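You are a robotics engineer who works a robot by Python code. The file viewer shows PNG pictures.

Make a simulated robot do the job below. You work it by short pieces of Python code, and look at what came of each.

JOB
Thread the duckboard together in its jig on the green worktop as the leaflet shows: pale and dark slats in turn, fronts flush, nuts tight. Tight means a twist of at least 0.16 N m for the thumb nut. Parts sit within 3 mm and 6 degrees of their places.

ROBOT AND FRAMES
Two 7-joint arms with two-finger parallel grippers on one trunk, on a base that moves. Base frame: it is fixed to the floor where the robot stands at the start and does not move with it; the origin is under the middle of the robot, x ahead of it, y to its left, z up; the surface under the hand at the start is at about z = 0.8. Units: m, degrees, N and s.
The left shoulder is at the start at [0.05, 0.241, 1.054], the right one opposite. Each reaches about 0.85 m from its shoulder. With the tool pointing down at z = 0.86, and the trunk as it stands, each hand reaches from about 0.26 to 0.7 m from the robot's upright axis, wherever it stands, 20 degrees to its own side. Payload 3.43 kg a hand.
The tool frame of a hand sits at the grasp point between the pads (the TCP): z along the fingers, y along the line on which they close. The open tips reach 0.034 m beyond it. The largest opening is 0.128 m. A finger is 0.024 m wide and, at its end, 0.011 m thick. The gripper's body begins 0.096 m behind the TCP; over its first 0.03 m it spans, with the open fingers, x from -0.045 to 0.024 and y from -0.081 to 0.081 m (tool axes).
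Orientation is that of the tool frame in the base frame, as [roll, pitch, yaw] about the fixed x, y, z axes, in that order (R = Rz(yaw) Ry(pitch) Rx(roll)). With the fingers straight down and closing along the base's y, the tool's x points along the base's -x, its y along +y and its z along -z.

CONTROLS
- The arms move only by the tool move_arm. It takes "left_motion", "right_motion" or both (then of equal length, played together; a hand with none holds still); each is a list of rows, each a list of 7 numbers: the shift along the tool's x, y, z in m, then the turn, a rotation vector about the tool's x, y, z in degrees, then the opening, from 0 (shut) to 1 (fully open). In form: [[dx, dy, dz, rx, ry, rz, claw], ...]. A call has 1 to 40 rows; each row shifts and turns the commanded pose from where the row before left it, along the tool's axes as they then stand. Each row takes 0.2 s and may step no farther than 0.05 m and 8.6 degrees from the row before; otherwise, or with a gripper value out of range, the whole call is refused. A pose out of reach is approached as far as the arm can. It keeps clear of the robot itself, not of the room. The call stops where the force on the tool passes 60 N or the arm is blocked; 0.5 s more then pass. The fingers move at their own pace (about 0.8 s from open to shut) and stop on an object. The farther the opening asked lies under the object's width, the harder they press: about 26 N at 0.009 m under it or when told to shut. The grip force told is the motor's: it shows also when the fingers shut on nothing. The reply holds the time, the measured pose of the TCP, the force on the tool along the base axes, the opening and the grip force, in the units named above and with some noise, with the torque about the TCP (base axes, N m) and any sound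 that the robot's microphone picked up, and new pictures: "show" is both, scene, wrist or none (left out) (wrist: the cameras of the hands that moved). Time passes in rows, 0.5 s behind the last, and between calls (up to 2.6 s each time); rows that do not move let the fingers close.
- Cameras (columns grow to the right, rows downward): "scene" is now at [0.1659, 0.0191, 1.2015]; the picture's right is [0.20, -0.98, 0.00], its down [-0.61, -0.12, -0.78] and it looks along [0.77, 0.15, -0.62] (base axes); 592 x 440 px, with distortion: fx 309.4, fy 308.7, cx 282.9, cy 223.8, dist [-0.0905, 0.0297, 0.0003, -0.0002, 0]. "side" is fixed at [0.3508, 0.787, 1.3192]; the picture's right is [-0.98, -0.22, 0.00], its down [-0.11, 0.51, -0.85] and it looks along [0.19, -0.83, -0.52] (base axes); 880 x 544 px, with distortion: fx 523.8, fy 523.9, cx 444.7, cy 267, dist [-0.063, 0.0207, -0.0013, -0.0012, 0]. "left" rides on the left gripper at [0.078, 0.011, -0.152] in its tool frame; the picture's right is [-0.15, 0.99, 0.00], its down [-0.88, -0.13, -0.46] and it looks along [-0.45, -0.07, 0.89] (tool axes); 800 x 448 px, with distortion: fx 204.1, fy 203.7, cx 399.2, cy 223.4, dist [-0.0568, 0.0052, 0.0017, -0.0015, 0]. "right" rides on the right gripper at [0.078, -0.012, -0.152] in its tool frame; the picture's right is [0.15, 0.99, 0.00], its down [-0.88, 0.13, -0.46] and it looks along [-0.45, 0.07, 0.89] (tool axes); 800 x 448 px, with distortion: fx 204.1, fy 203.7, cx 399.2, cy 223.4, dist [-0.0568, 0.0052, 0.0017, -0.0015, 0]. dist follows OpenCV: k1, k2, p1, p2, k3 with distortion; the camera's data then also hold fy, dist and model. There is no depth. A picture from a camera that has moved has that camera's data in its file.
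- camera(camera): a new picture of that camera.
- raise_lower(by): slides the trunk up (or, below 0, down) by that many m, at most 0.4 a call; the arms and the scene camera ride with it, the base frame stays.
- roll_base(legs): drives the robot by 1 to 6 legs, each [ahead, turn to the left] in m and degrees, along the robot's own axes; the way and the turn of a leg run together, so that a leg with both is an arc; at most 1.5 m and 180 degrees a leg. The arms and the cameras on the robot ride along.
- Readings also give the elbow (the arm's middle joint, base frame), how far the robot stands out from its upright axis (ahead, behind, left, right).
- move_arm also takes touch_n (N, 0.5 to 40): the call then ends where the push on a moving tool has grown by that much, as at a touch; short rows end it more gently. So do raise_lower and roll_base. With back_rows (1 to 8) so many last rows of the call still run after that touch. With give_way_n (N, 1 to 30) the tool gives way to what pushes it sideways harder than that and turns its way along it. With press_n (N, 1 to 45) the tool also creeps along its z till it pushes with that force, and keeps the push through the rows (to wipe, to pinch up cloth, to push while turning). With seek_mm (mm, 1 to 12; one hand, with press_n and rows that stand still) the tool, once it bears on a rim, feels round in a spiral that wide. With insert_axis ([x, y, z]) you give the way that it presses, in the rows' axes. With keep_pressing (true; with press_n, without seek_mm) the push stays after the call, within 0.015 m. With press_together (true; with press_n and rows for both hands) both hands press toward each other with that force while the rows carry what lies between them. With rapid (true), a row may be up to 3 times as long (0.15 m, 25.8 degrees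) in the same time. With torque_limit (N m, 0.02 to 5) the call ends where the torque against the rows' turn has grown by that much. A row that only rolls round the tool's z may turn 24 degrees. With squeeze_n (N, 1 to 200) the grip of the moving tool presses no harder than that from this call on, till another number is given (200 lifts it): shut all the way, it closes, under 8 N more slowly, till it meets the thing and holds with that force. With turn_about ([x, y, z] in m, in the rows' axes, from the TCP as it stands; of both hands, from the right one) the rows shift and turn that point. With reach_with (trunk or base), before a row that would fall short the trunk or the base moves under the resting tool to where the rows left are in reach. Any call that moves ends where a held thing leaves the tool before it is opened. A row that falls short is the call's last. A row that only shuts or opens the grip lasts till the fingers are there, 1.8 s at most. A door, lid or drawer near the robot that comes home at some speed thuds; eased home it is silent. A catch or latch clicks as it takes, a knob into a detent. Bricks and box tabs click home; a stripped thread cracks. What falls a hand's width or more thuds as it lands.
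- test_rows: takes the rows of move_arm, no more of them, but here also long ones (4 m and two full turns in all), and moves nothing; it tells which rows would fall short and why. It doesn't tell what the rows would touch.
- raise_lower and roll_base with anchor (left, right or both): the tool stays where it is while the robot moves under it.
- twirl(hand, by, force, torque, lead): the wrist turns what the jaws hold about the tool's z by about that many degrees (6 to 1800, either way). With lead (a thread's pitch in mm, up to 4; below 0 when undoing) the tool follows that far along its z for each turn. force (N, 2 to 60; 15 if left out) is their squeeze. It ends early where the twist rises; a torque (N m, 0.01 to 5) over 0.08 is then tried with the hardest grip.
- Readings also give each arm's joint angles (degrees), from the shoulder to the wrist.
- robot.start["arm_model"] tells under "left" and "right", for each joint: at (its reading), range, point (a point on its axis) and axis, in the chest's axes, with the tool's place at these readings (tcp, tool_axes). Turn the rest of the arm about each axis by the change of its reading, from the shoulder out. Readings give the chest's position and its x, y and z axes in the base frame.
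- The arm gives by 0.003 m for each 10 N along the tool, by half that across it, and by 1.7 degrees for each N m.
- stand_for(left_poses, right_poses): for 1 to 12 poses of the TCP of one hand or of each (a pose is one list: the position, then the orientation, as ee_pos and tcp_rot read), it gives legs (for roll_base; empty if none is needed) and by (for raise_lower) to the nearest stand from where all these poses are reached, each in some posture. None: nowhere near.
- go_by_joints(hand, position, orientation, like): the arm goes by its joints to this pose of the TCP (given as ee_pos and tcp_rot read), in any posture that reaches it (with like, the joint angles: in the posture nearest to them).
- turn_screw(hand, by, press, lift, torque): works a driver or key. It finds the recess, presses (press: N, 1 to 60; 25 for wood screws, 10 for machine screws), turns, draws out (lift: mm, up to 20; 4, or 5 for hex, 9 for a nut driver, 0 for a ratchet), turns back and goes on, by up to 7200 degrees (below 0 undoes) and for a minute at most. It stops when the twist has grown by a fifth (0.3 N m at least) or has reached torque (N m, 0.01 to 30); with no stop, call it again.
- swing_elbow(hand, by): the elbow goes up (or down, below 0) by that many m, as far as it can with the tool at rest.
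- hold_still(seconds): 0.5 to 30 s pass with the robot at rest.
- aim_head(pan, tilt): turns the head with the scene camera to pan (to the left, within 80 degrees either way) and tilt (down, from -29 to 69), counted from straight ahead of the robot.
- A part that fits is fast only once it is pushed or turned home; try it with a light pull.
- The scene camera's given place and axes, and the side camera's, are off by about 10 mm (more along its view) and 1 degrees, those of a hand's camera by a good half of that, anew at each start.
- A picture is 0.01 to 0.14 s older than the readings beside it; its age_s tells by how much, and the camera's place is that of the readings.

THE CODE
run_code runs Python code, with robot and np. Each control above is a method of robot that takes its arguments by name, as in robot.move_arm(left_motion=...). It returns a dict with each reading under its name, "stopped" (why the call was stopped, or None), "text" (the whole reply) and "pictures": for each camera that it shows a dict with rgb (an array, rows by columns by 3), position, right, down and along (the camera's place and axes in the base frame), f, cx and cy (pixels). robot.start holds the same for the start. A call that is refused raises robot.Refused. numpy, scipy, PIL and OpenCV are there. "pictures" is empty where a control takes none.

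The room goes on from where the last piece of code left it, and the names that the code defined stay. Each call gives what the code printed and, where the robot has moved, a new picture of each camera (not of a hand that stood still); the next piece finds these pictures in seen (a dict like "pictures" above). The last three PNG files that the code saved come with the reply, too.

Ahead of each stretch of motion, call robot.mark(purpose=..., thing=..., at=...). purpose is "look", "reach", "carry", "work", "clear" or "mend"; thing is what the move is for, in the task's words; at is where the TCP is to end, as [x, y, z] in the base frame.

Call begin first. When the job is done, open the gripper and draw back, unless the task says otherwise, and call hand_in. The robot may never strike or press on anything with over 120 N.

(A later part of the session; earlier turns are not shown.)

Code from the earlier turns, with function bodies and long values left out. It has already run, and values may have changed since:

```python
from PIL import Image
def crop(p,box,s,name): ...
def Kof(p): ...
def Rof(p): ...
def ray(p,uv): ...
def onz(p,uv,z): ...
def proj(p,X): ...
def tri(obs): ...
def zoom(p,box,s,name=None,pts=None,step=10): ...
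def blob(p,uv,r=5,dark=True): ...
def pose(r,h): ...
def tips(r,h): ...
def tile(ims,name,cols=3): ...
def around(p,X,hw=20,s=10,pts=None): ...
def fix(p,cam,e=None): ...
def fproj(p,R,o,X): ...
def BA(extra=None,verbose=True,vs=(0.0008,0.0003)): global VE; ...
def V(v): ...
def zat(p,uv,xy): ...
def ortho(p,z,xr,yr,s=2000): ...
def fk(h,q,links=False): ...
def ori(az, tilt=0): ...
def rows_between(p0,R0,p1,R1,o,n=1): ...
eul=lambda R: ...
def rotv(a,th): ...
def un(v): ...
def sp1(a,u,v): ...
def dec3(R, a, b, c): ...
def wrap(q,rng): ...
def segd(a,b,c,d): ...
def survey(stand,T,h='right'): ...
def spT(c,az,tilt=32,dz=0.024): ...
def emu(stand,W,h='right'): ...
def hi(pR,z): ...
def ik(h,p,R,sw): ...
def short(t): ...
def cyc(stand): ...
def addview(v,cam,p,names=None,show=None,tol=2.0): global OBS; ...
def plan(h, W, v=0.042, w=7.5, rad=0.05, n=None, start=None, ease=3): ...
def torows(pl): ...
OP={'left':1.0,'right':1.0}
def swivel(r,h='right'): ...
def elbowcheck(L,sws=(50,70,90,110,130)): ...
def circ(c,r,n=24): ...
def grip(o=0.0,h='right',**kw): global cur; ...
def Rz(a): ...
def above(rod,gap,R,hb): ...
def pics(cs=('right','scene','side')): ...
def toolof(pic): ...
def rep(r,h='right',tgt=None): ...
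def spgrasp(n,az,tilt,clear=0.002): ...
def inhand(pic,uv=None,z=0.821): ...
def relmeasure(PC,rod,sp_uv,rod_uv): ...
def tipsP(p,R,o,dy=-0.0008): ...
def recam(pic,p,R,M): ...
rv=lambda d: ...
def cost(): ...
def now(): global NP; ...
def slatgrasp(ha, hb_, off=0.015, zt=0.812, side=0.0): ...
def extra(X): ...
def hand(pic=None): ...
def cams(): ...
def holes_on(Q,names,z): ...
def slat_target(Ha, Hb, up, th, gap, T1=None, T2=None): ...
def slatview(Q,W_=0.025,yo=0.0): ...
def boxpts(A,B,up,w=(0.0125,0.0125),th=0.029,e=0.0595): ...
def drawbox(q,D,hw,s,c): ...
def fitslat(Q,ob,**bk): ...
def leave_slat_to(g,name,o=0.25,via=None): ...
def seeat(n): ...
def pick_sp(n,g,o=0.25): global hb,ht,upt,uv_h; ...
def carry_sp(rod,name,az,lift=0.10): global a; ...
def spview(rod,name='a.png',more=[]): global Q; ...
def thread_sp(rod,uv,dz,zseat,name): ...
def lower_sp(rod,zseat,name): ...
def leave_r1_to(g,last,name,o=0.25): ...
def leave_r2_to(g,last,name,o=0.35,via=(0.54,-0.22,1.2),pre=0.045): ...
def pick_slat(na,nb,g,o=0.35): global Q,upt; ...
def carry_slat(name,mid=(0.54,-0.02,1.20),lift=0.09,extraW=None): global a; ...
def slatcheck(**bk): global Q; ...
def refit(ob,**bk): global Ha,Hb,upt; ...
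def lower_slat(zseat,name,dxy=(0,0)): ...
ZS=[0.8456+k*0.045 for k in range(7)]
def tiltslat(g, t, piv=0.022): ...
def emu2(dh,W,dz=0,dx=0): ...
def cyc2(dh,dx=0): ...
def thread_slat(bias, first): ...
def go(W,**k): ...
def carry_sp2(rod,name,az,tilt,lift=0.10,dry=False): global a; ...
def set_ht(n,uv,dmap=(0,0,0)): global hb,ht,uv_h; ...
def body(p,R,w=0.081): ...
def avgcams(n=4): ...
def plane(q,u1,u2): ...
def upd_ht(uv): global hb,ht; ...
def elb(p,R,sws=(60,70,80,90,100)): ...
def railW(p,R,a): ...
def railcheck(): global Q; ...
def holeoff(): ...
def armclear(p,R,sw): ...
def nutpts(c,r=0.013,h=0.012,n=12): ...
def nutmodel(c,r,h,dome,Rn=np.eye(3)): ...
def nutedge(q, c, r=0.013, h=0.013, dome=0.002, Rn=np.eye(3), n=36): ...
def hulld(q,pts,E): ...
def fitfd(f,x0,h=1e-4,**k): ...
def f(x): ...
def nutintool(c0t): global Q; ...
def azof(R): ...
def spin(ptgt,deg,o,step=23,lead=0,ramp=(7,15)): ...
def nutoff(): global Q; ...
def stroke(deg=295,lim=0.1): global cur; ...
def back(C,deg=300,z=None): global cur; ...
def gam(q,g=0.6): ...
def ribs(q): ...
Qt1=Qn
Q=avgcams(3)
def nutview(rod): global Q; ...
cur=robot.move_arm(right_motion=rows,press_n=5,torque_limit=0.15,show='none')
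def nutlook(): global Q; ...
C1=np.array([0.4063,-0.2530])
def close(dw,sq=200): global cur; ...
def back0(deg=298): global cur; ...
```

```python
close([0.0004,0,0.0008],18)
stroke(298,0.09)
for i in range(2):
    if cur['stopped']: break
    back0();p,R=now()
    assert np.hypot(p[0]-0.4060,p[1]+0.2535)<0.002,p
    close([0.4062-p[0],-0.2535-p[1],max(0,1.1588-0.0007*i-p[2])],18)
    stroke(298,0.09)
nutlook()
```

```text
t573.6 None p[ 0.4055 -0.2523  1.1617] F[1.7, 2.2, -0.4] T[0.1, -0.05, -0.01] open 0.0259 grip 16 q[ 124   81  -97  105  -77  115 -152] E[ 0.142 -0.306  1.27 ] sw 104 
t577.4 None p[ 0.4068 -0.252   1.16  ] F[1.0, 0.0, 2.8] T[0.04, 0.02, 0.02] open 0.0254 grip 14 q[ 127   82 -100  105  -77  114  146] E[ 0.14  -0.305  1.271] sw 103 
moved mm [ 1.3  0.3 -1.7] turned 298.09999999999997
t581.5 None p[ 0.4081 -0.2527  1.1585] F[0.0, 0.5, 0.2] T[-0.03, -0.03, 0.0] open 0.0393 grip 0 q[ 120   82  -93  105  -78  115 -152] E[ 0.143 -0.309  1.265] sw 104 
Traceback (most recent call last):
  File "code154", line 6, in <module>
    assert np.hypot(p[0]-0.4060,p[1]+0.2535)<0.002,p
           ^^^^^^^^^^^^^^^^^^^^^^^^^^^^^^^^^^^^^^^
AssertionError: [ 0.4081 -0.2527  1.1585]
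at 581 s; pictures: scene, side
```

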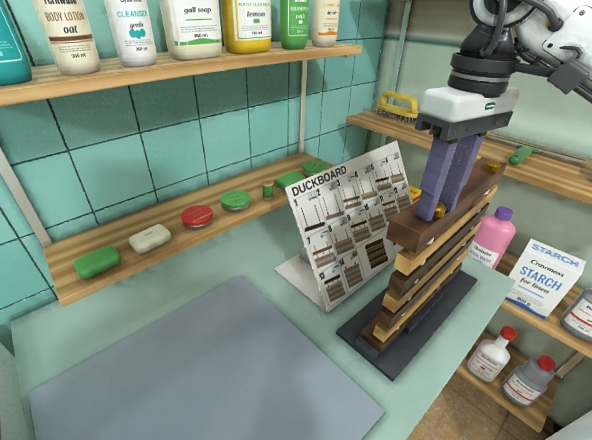

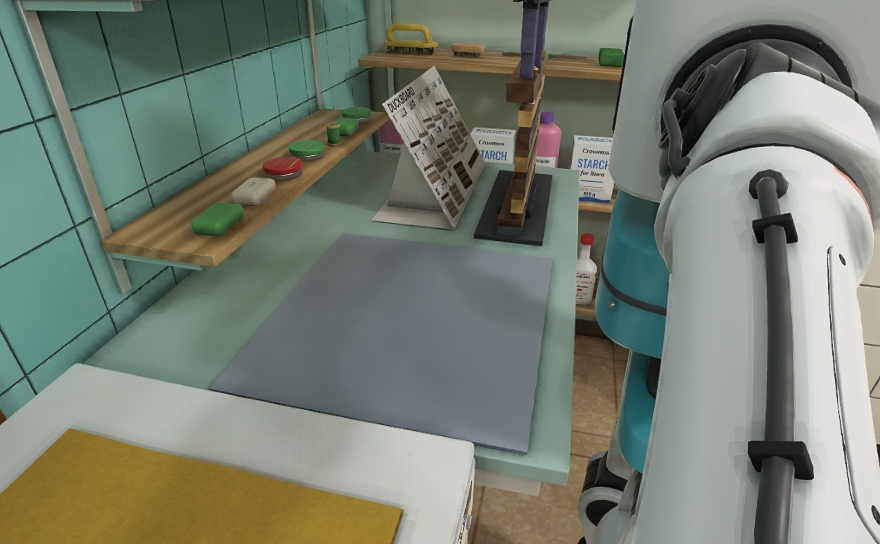

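```python
nutlook()
```

```text
pred bottom [ 0.4081 -0.2524  1.122 ]
at 581 s; pictures: c.png
```

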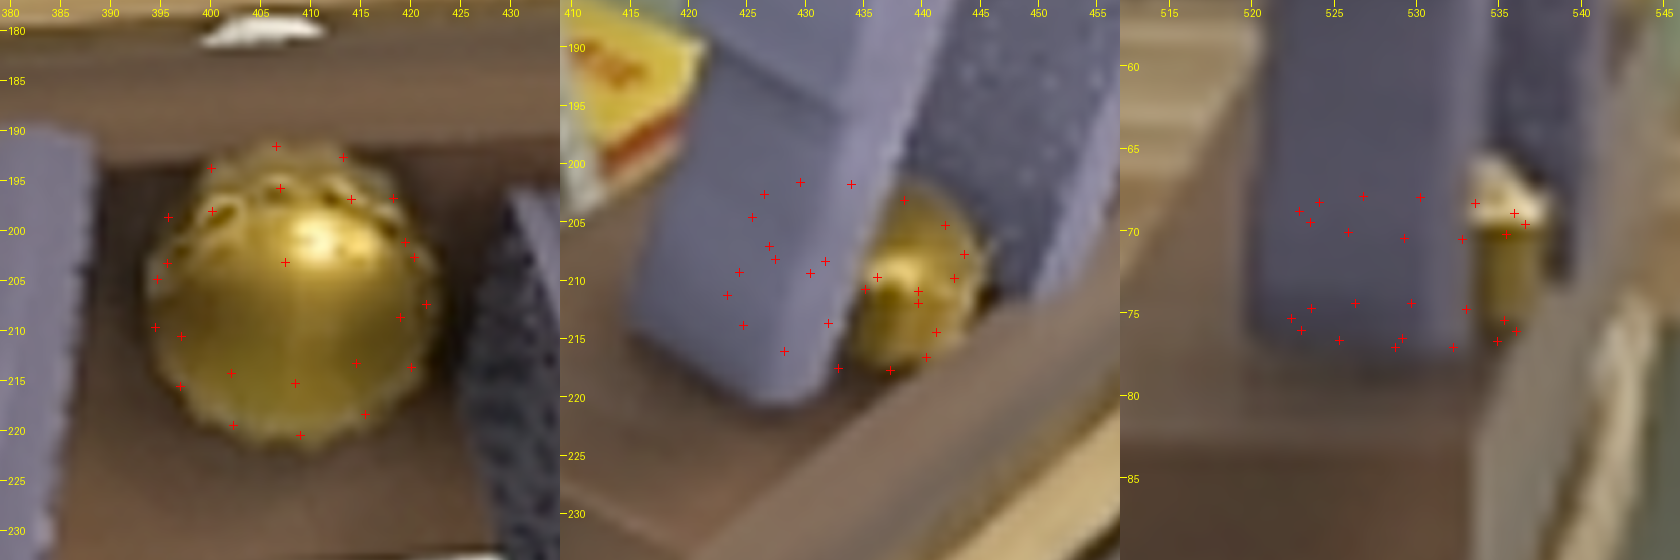

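```python
close([-0.0005,0,0.0003],18)
stroke(298,0.09)
if not cur['stopped']: back0()
nutlook()
```

```text
t582.4 None p[ 0.4056 -0.2534  1.1597] F[0.0, 0.5, 0.1] T[0.02, -0.01, 0.0] open 0.0262 grip 16 q[ 120   82  -92  105  -78  115 -152] E[ 0.143 -0.305  1.265] sw 105 
t586.2 None p[ 0.4064 -0.2528  1.1589] F[-1.1, 0.7, -0.4] T[0.02, 0.01, 0.01] open 0.0261 grip 16 q[ 129   81 -102  105  -77  114  146] E[ 0.137 -0.308  1.267] sw 103 
moved mm [ 0.8  0.6 -0.8] turned 298.09999999999997
t590.4 None p[ 0.4051 -0.2534  1.1584] F[-0.8, -0.6, 0.3] T[-0.01, 0.01, -0.02] open 0.0400 grip 0 q[ 120   82  -92  105  -78  115 -152] E[ 0.141 -0.306  1.263] sw 105 
pred bottom [ 0.405  -0.2531  1.1219]
at 590 s; pictures: scene, side, c.png
```

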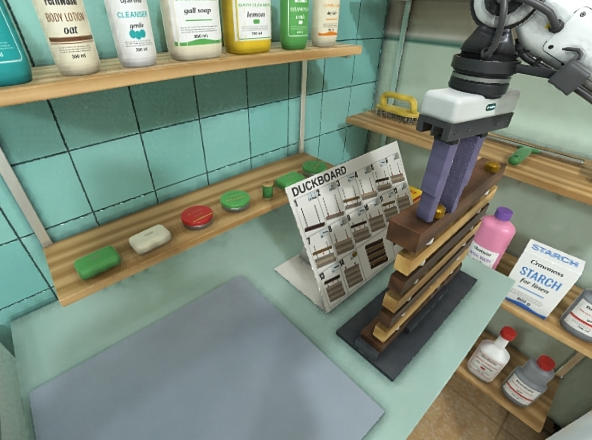

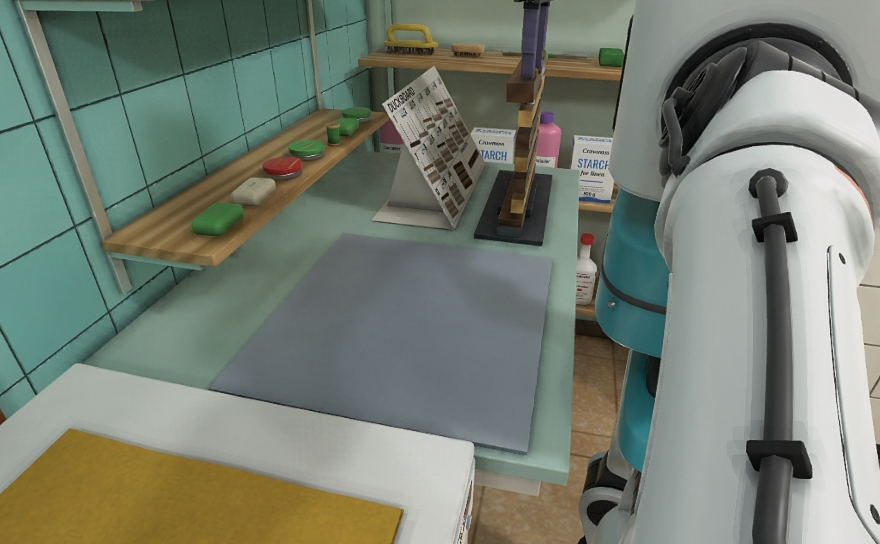

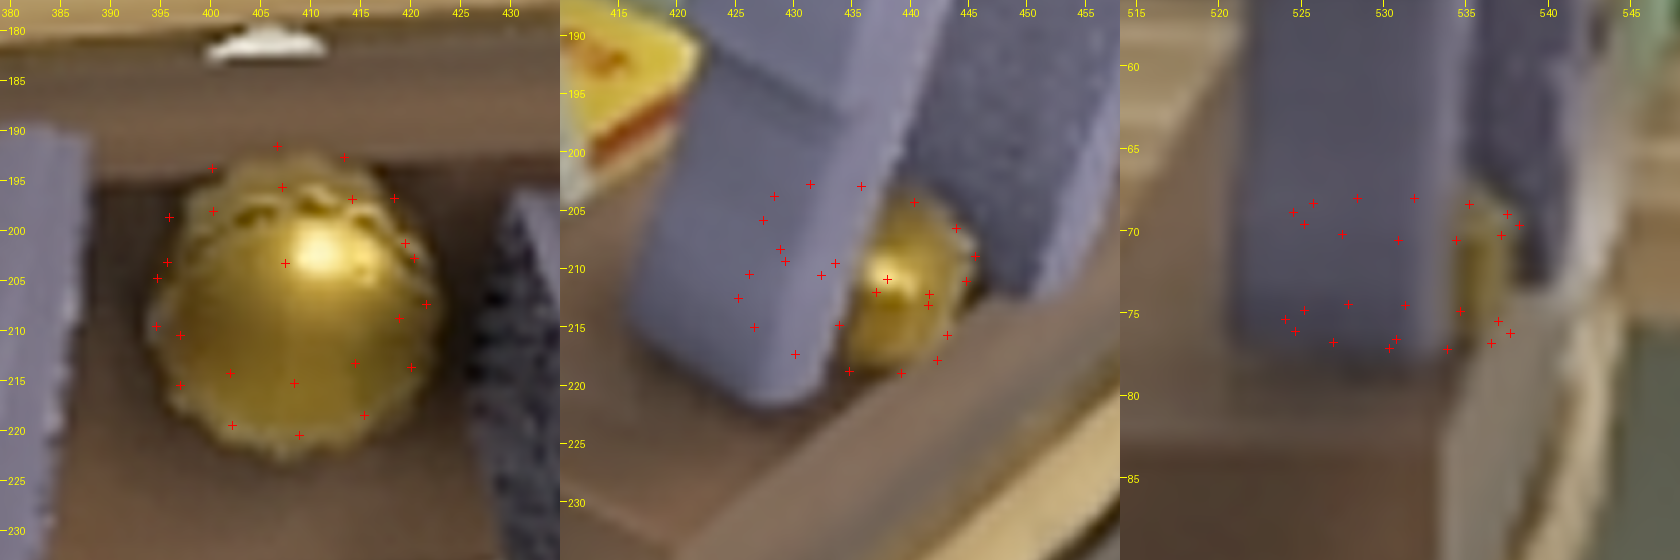

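```python
close([0.0008,0,0.0],200)
p0,R0=now()
rows=spin(None,298,0.0,step=11,lead=1.0,ramp=(5,8))
cur=robot.move_arm(right_motion=rows,torque_limit=0.13,show='none');rep(cur)
p,R=now();print('moved mm',((p-p0)*1e3).round(1),'turned',(azof(R0)-azof(R))%360)
nutlook()
```

```text
t591.7 None p[ 0.4064 -0.2525  1.1574] F[0.8, 2.7, 0.5] T[0.08, -0.05, 0.02] open 0.0263 grip 26 q[ 120   82  -92  104  -78  115 -152] E[ 0.14  -0.307  1.263] sw 104 
t597.8 stopped in row 29 (right hand): the torque grew by the amount asked; the commanded pose is now the measured one p[ 0.4059 -0.2533  1.1568] F[-0.1, 1.4, 0.0] T[0.07, 0.03, -0.12] open 0.0260 grip 26 q[ 130   82 -104  105  -77  114  131] E[ 0.139 -0.306  1.267] sw 103 ['stopped in row 29 (right hand): the torque grew by the amount asked; the commanded pose is now the measured one']
moved mm [-0.5 -0.8 -0.6] turned 283.5
pred bottom [ 0.4058 -0.2531  1.1203]
at 598 s; pictures: scene, right, side, c.png
```

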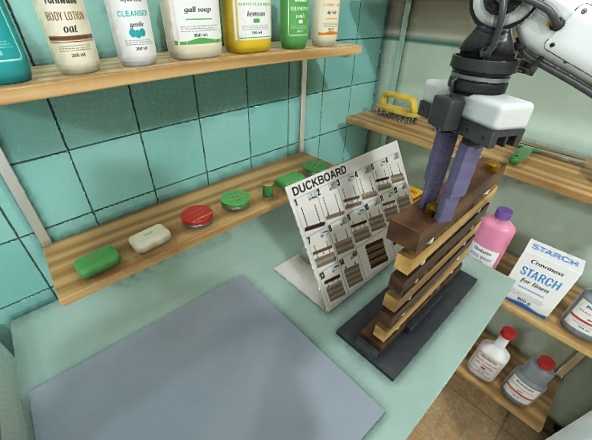

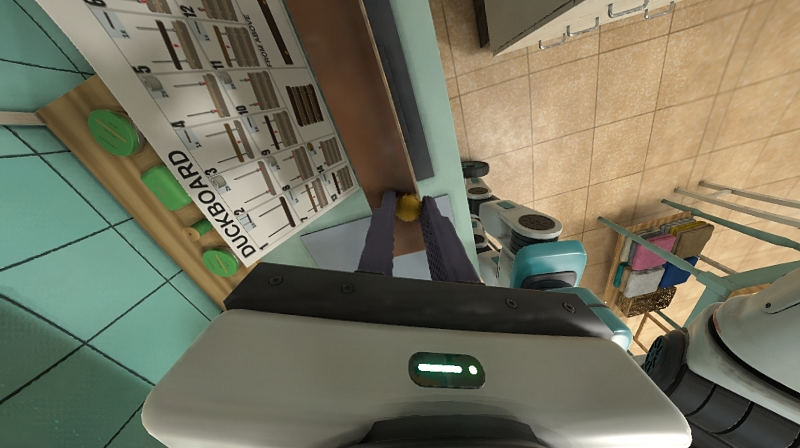

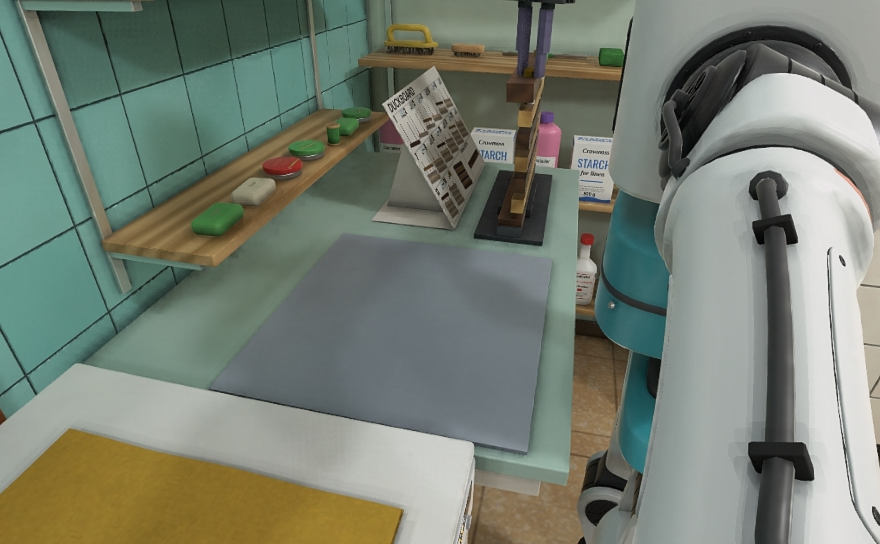

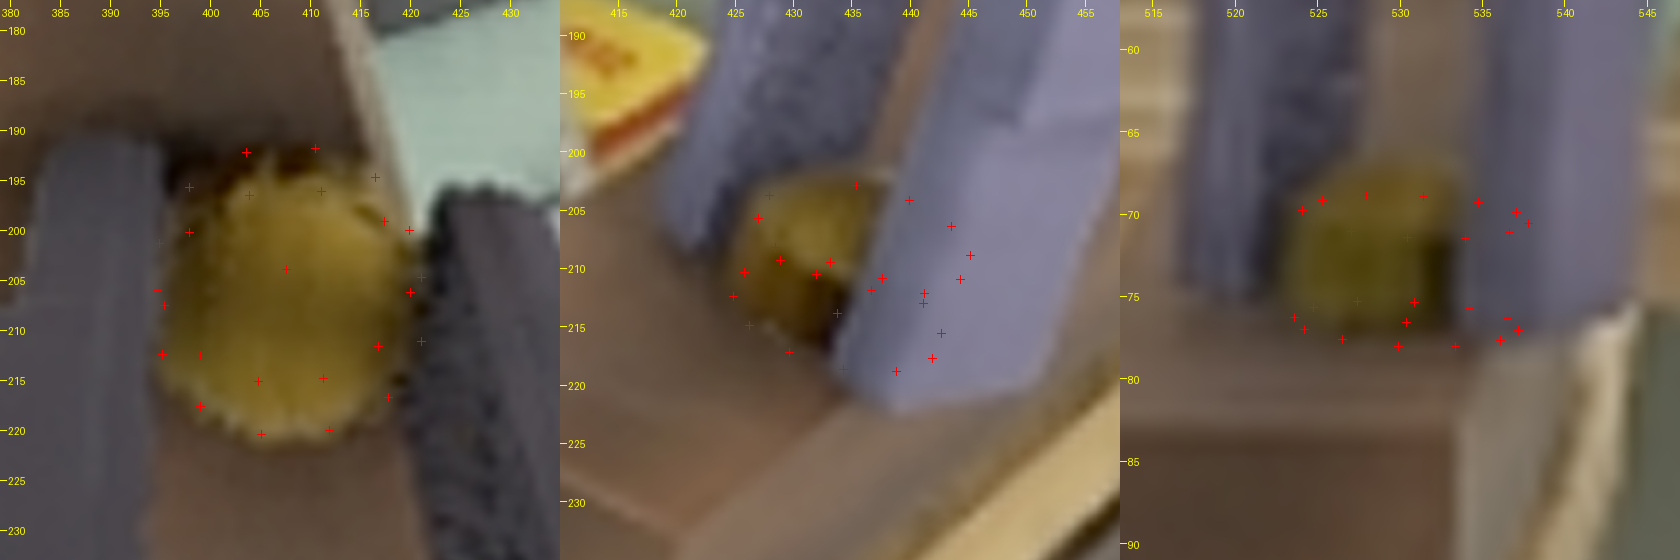

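```python
ims=[zoom(gam(Q['right']),(385,185,430,230),8)];p0,R0=now()
for i in range(6):
    cur=robot.move_arm(right_motion=[[0,0,0,0,0,2.0,0]]*2+[[0,0,0,0,0,1.0,0]],show='none')
    p,R=now();T=cur['right_ft_torque'][2];print('turned %.1f Tz %.2f open %.4f'%((azof(R0)-azof(R))%360,T,cur['right_opening']),cur['right_ft_force'],cur['stopped'],[l for l in cur['text'].split('\n') if 'sound' in l or 'hear' in l])
    ims.append(zoom(gam(avgcams(3)['right']),(385,185,430,230),8))
    if T>0.27: break
tile(ims,'c.png',4)
```

```text
turned 4.0 Tz 0.30 open 0.0260 [-0.6, 1.4, -2.8] None []
at 599 s; pictures: scene, right, side, c.png
```

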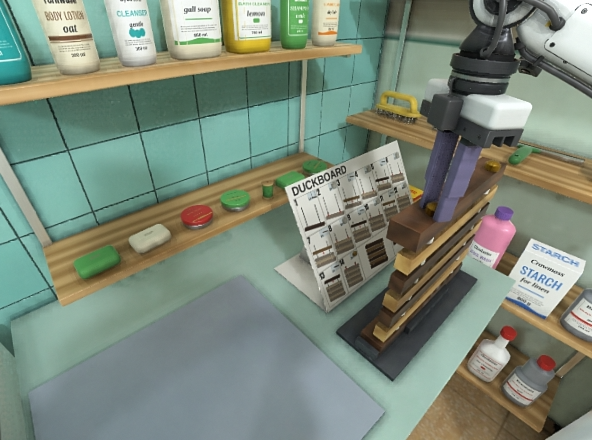

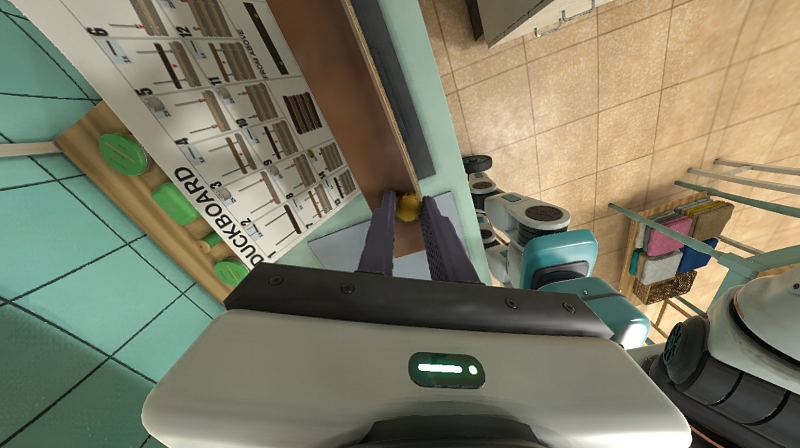

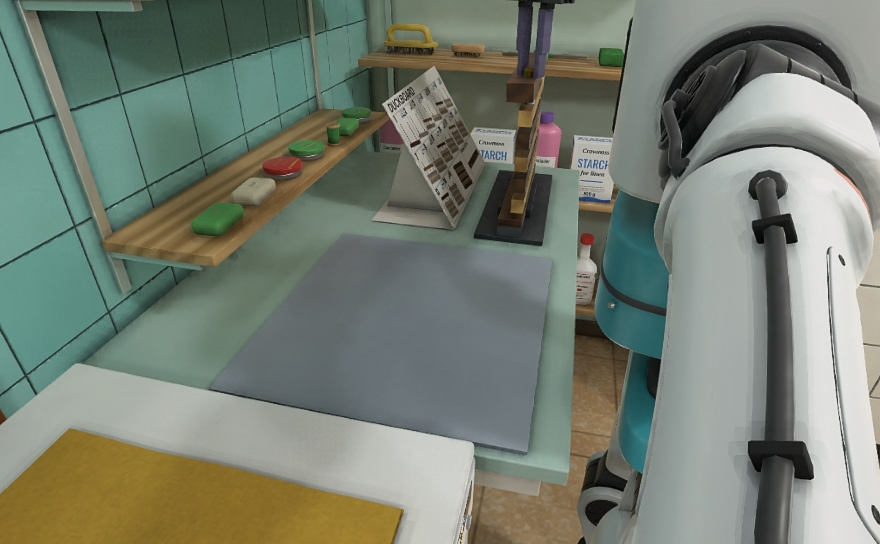

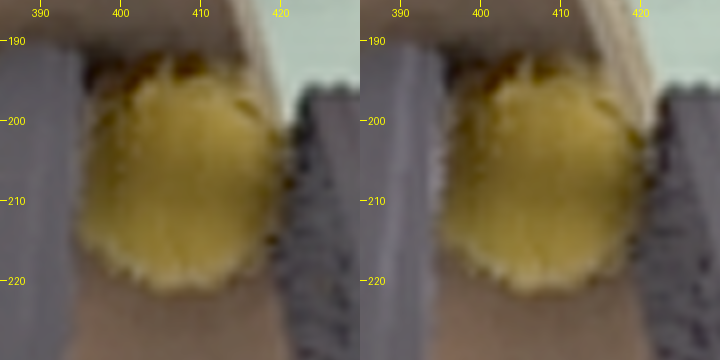

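```python
Q=avgcams(6)
bx=(498,42,552,132)
df=np.clip(128+3*(Q['side']['rgb'].astype(int)-Qt1['side']['rgb']),0,255).astype(np.uint8)
tile([zoom(gam(Qt1['side']),bx,8),zoom(gam(Q['side']),bx,8),zoom(df,bx,8)],'c.png',3)
tile([zoom(gam(Q['scene']),(330,140,520,385),4)],'d.png',1)
```

```text
at 599 s; pictures: c.png, d.png
```

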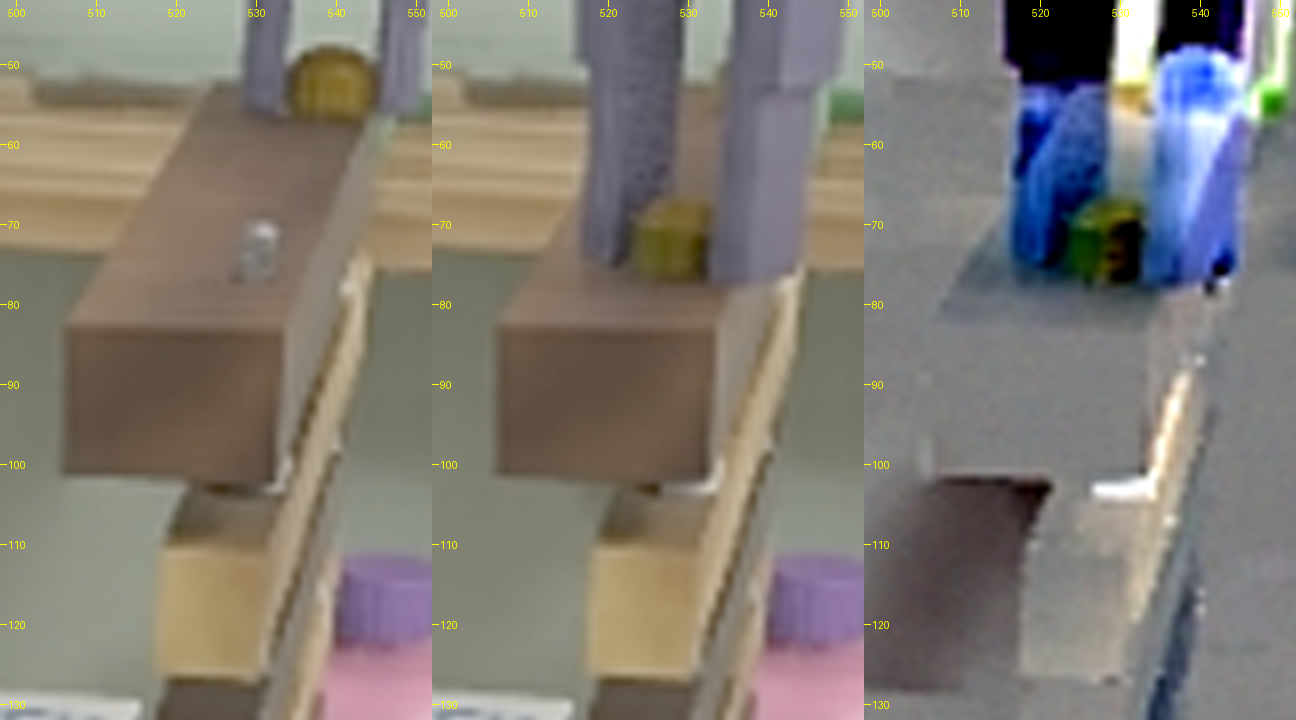

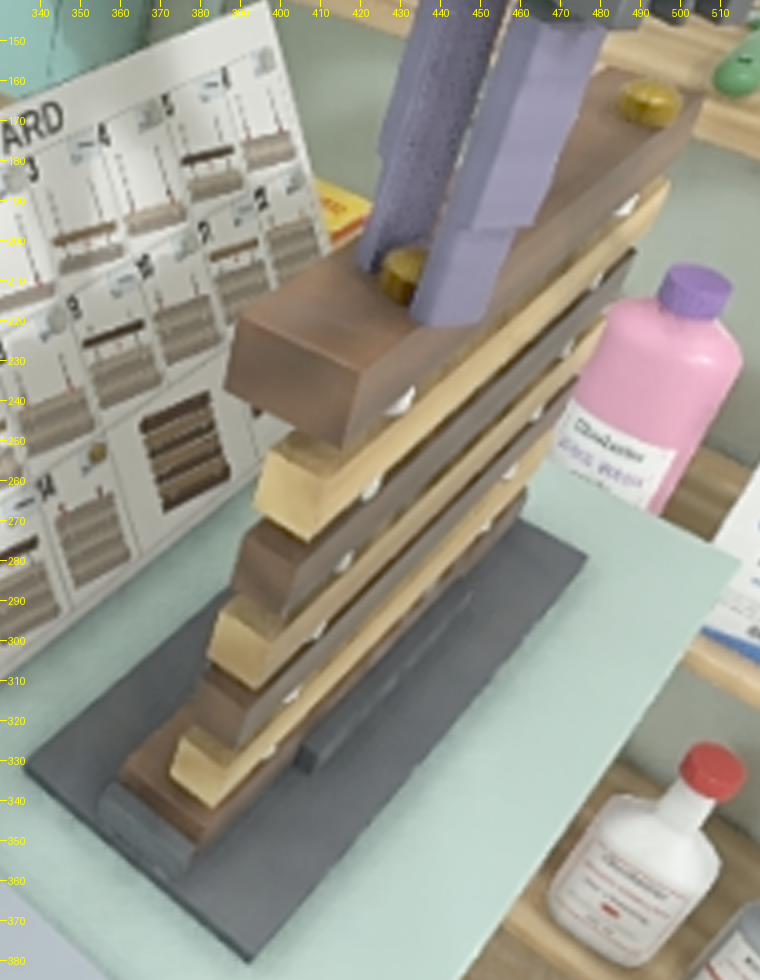

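```python
p,R=now();end=np.array([0.46,-0.06,1.22])
robot.mark(purpose='clear',thing='second thumb nut',at=list(end))
grip(0.34)
p,R=now()
go([((p[0],p[1]+0.003,1.215),R,0.45,0.025),(end,R,1.0)],ease=4,hold=2)
Q=avgcams(6)
tile([zoom(gam(Q['scene'],0.75),(320,135,525,390),4),zoom(gam(Q['side'],0.75),(465,35,565,255),4.6)],'c.png',2)
```

```text
t600.6 None p[ 0.4059 -0.2525  1.159 ] F[0.3, 0.1, -0.3] T[-0.02, 0.04, 0.0] open 0.0438 grip 0 q[ 130   81 -103  105  -77  114  136] E[ 0.138 -0.304  1.269] sw 103 
t603.0 None p[ 0.4607 -0.0603  1.2189] F[0.1, -0.6, 0.1] T[0.01, 0.01, -0.02] open 0.1282 grip 0 q[ 144   50 -115  107  -54   99  162] E[ 0.23  -0.242  1.398] sw 75 err mm [ 0.7 -0.3 -1.1] deg [-0.05 -0.09 -0.2 ]
at 603 s; pictures: scene, right, side, c.png
```

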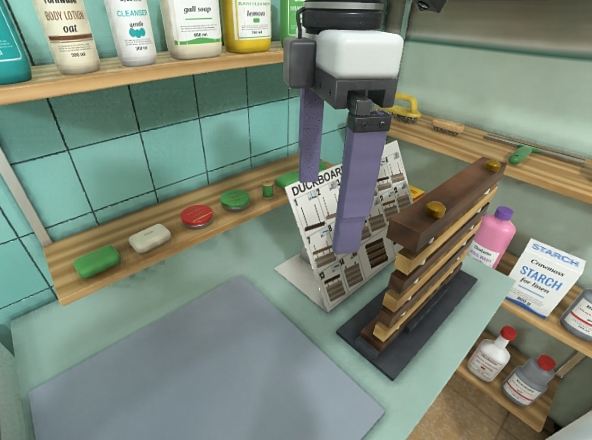

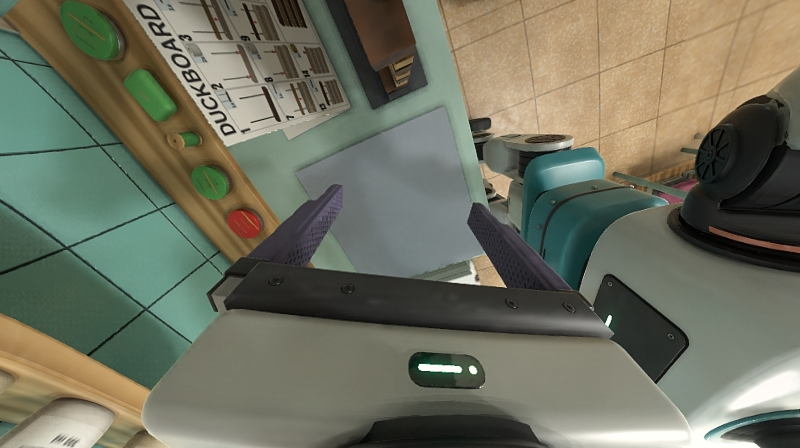

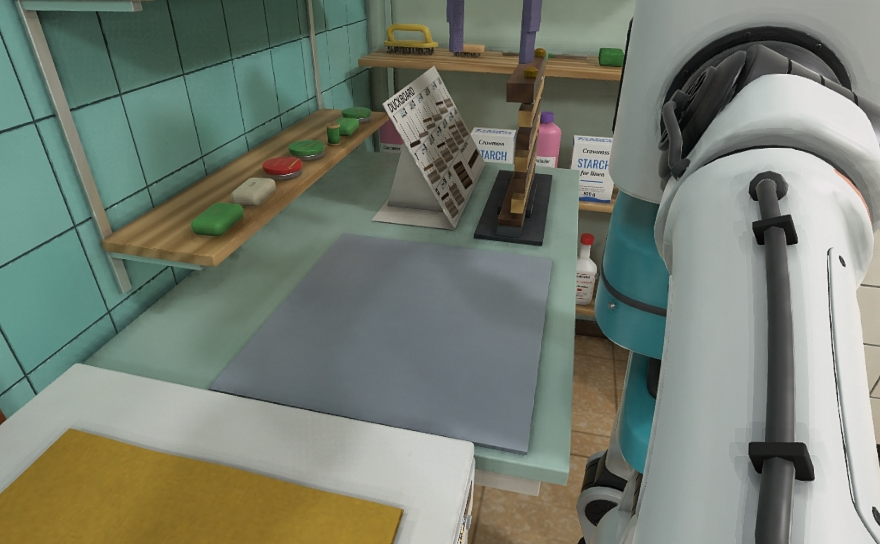

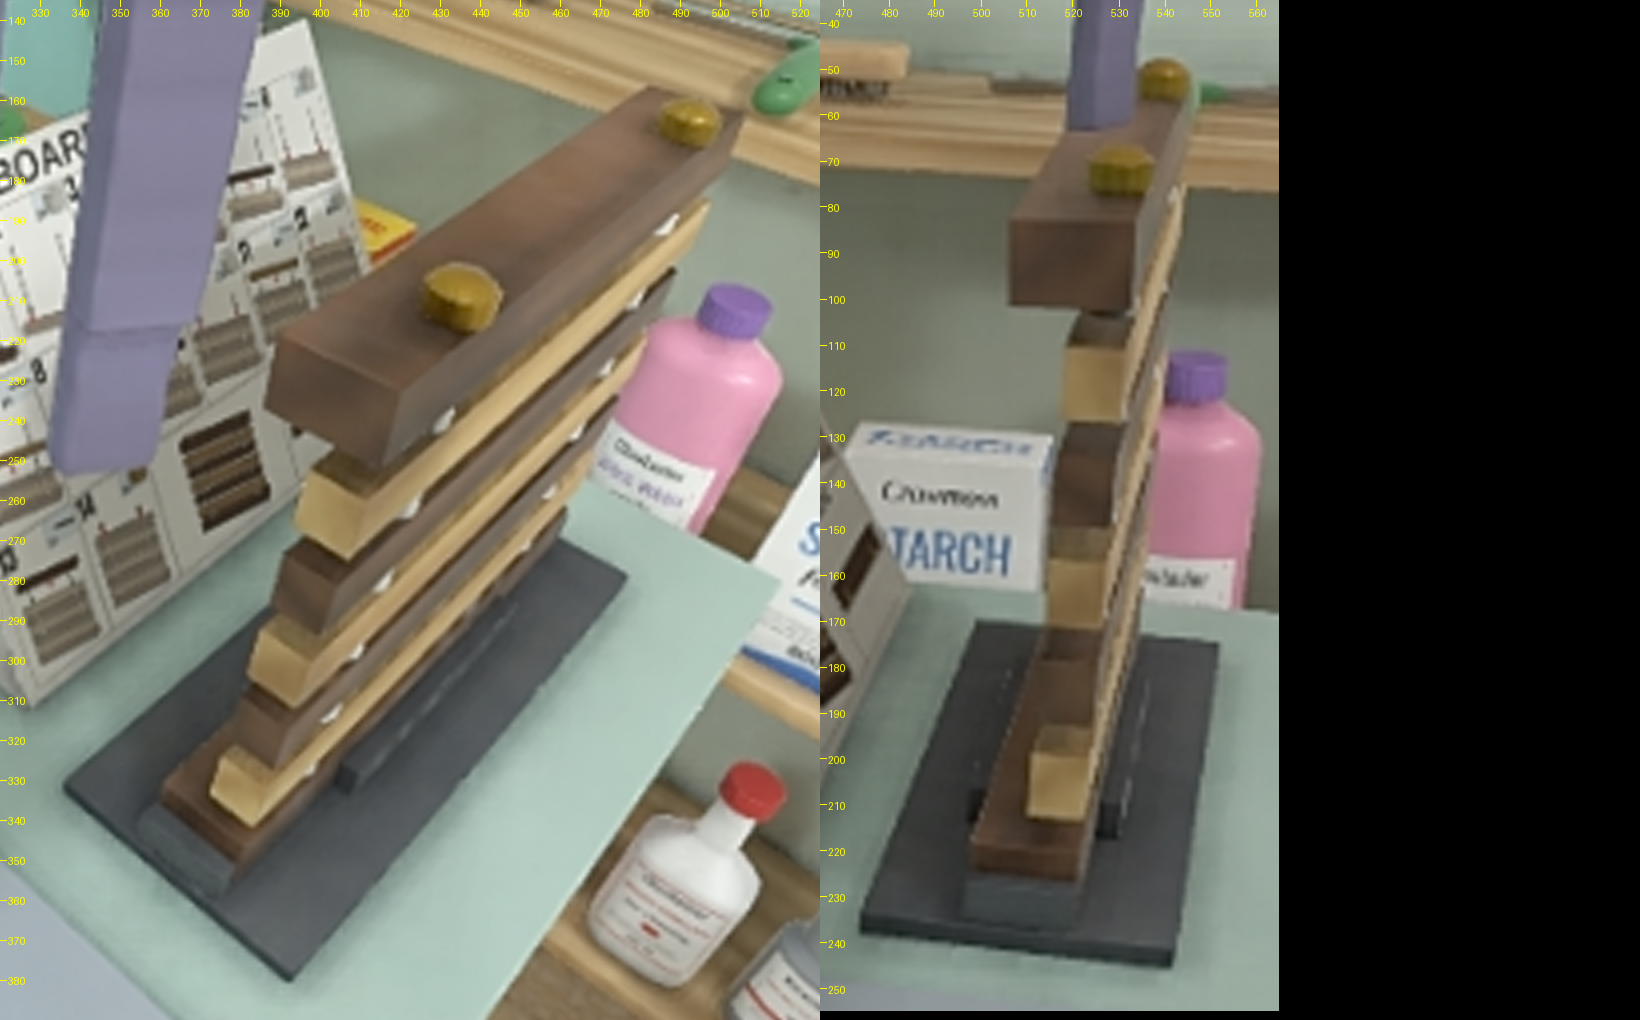

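```python
P=[]
for k in range(0,7):
    z=ZS[k] if k<6 else ZS[5]+0.05;th=0.035 if k in(0,6) else 0.030;w=(0.0125,0.0375) if k in(0,6) else (0.0125,0.0125)
    D=boxpts(np.r_[0.4063,-0.2524,z],np.r_[0.4035,-0.4927,z],np.array([0,0,1.]),w=w,th=th)
    P+=[D[n] for n in('aft','afb','akt','akb','bft')]
P=np.array(P)
zoom(gam(Q['scene'],0.7),(350,150,515,365),5,'c.png',pts=proj(Q['scene'],P))
zoom(gam(Q['side'],0.7),(490,40,555,235),6,'d.png',pts=proj(Q['side'],P))
s0=robot.start['pictures']['side']['rgb'];tile([Image.fromarray(s0),Image.fromarray(Q['side']['rgb'])],'e.png',2)
```

```text
at 603 s; pictures: c.png, d.png, e.png
```

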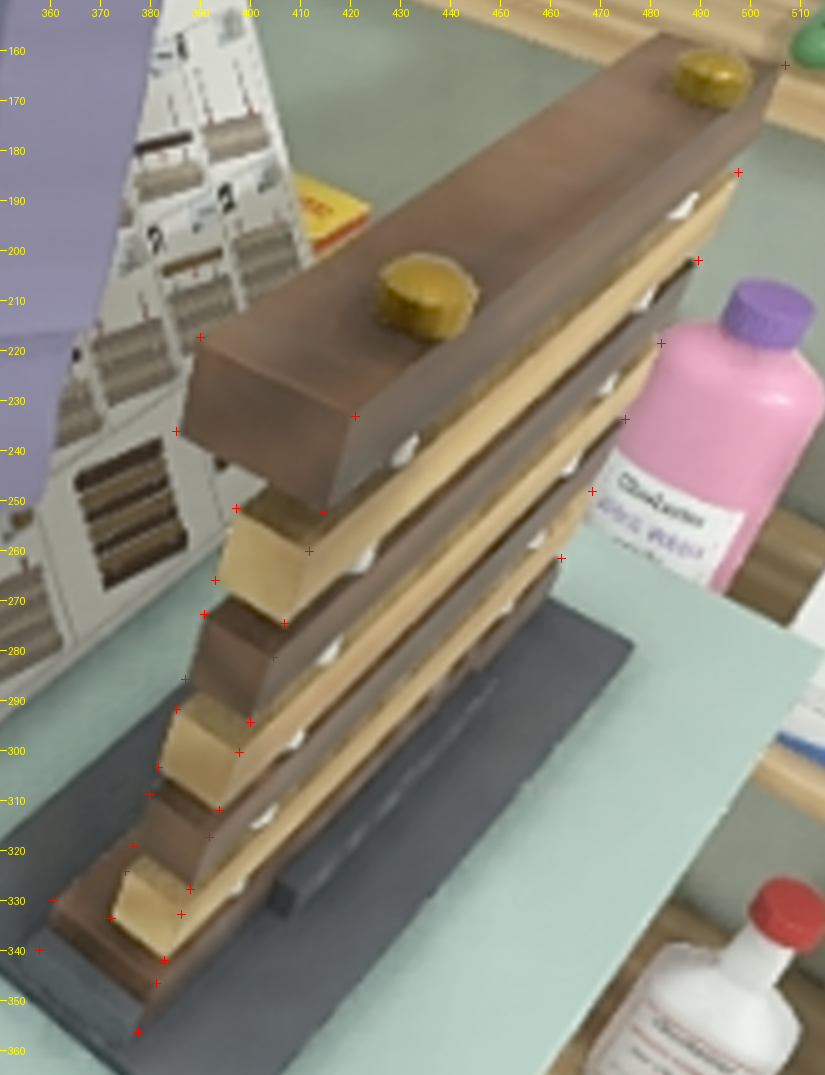

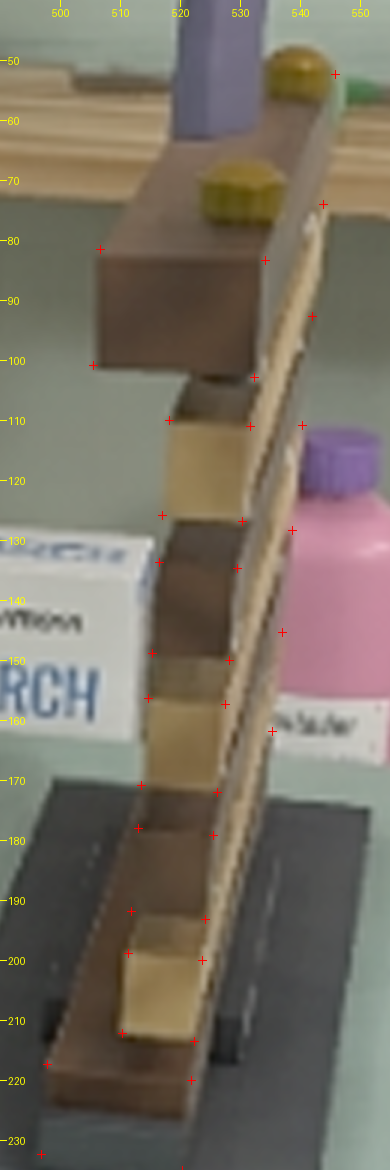

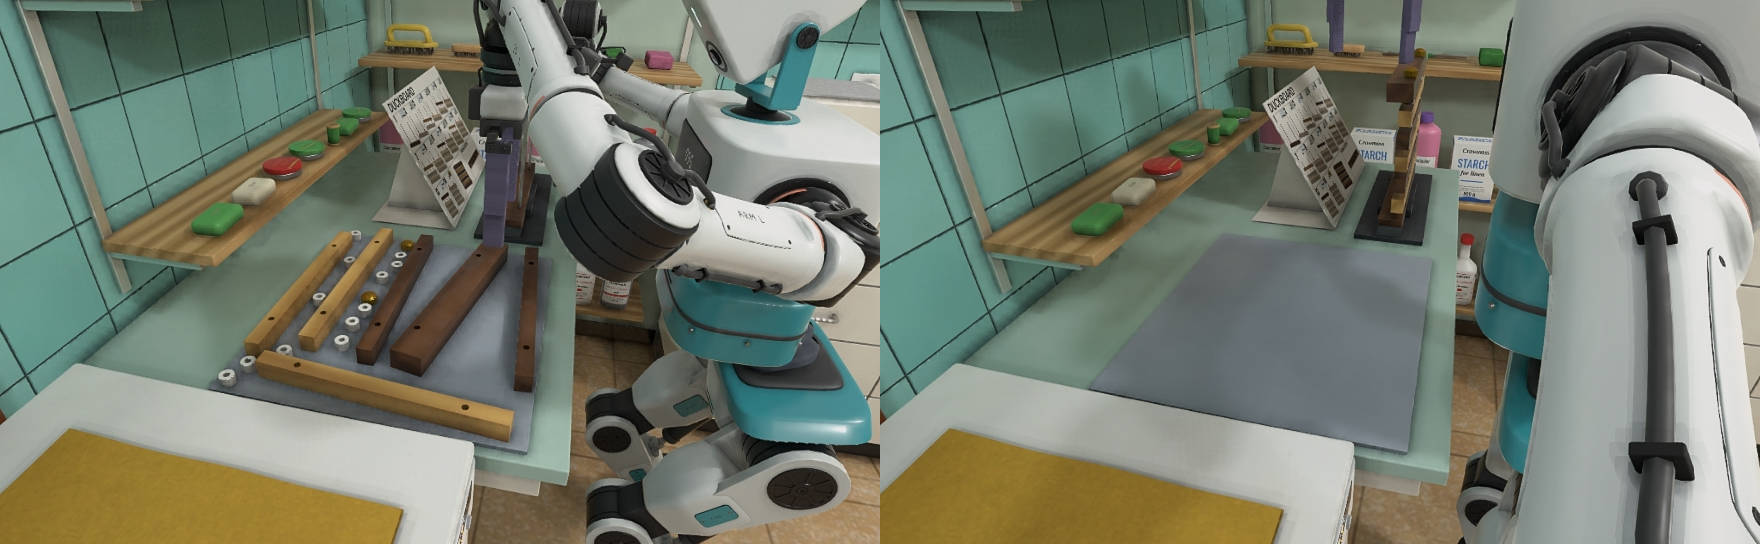

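Request:
hand_in()

```text
Handed in.
```

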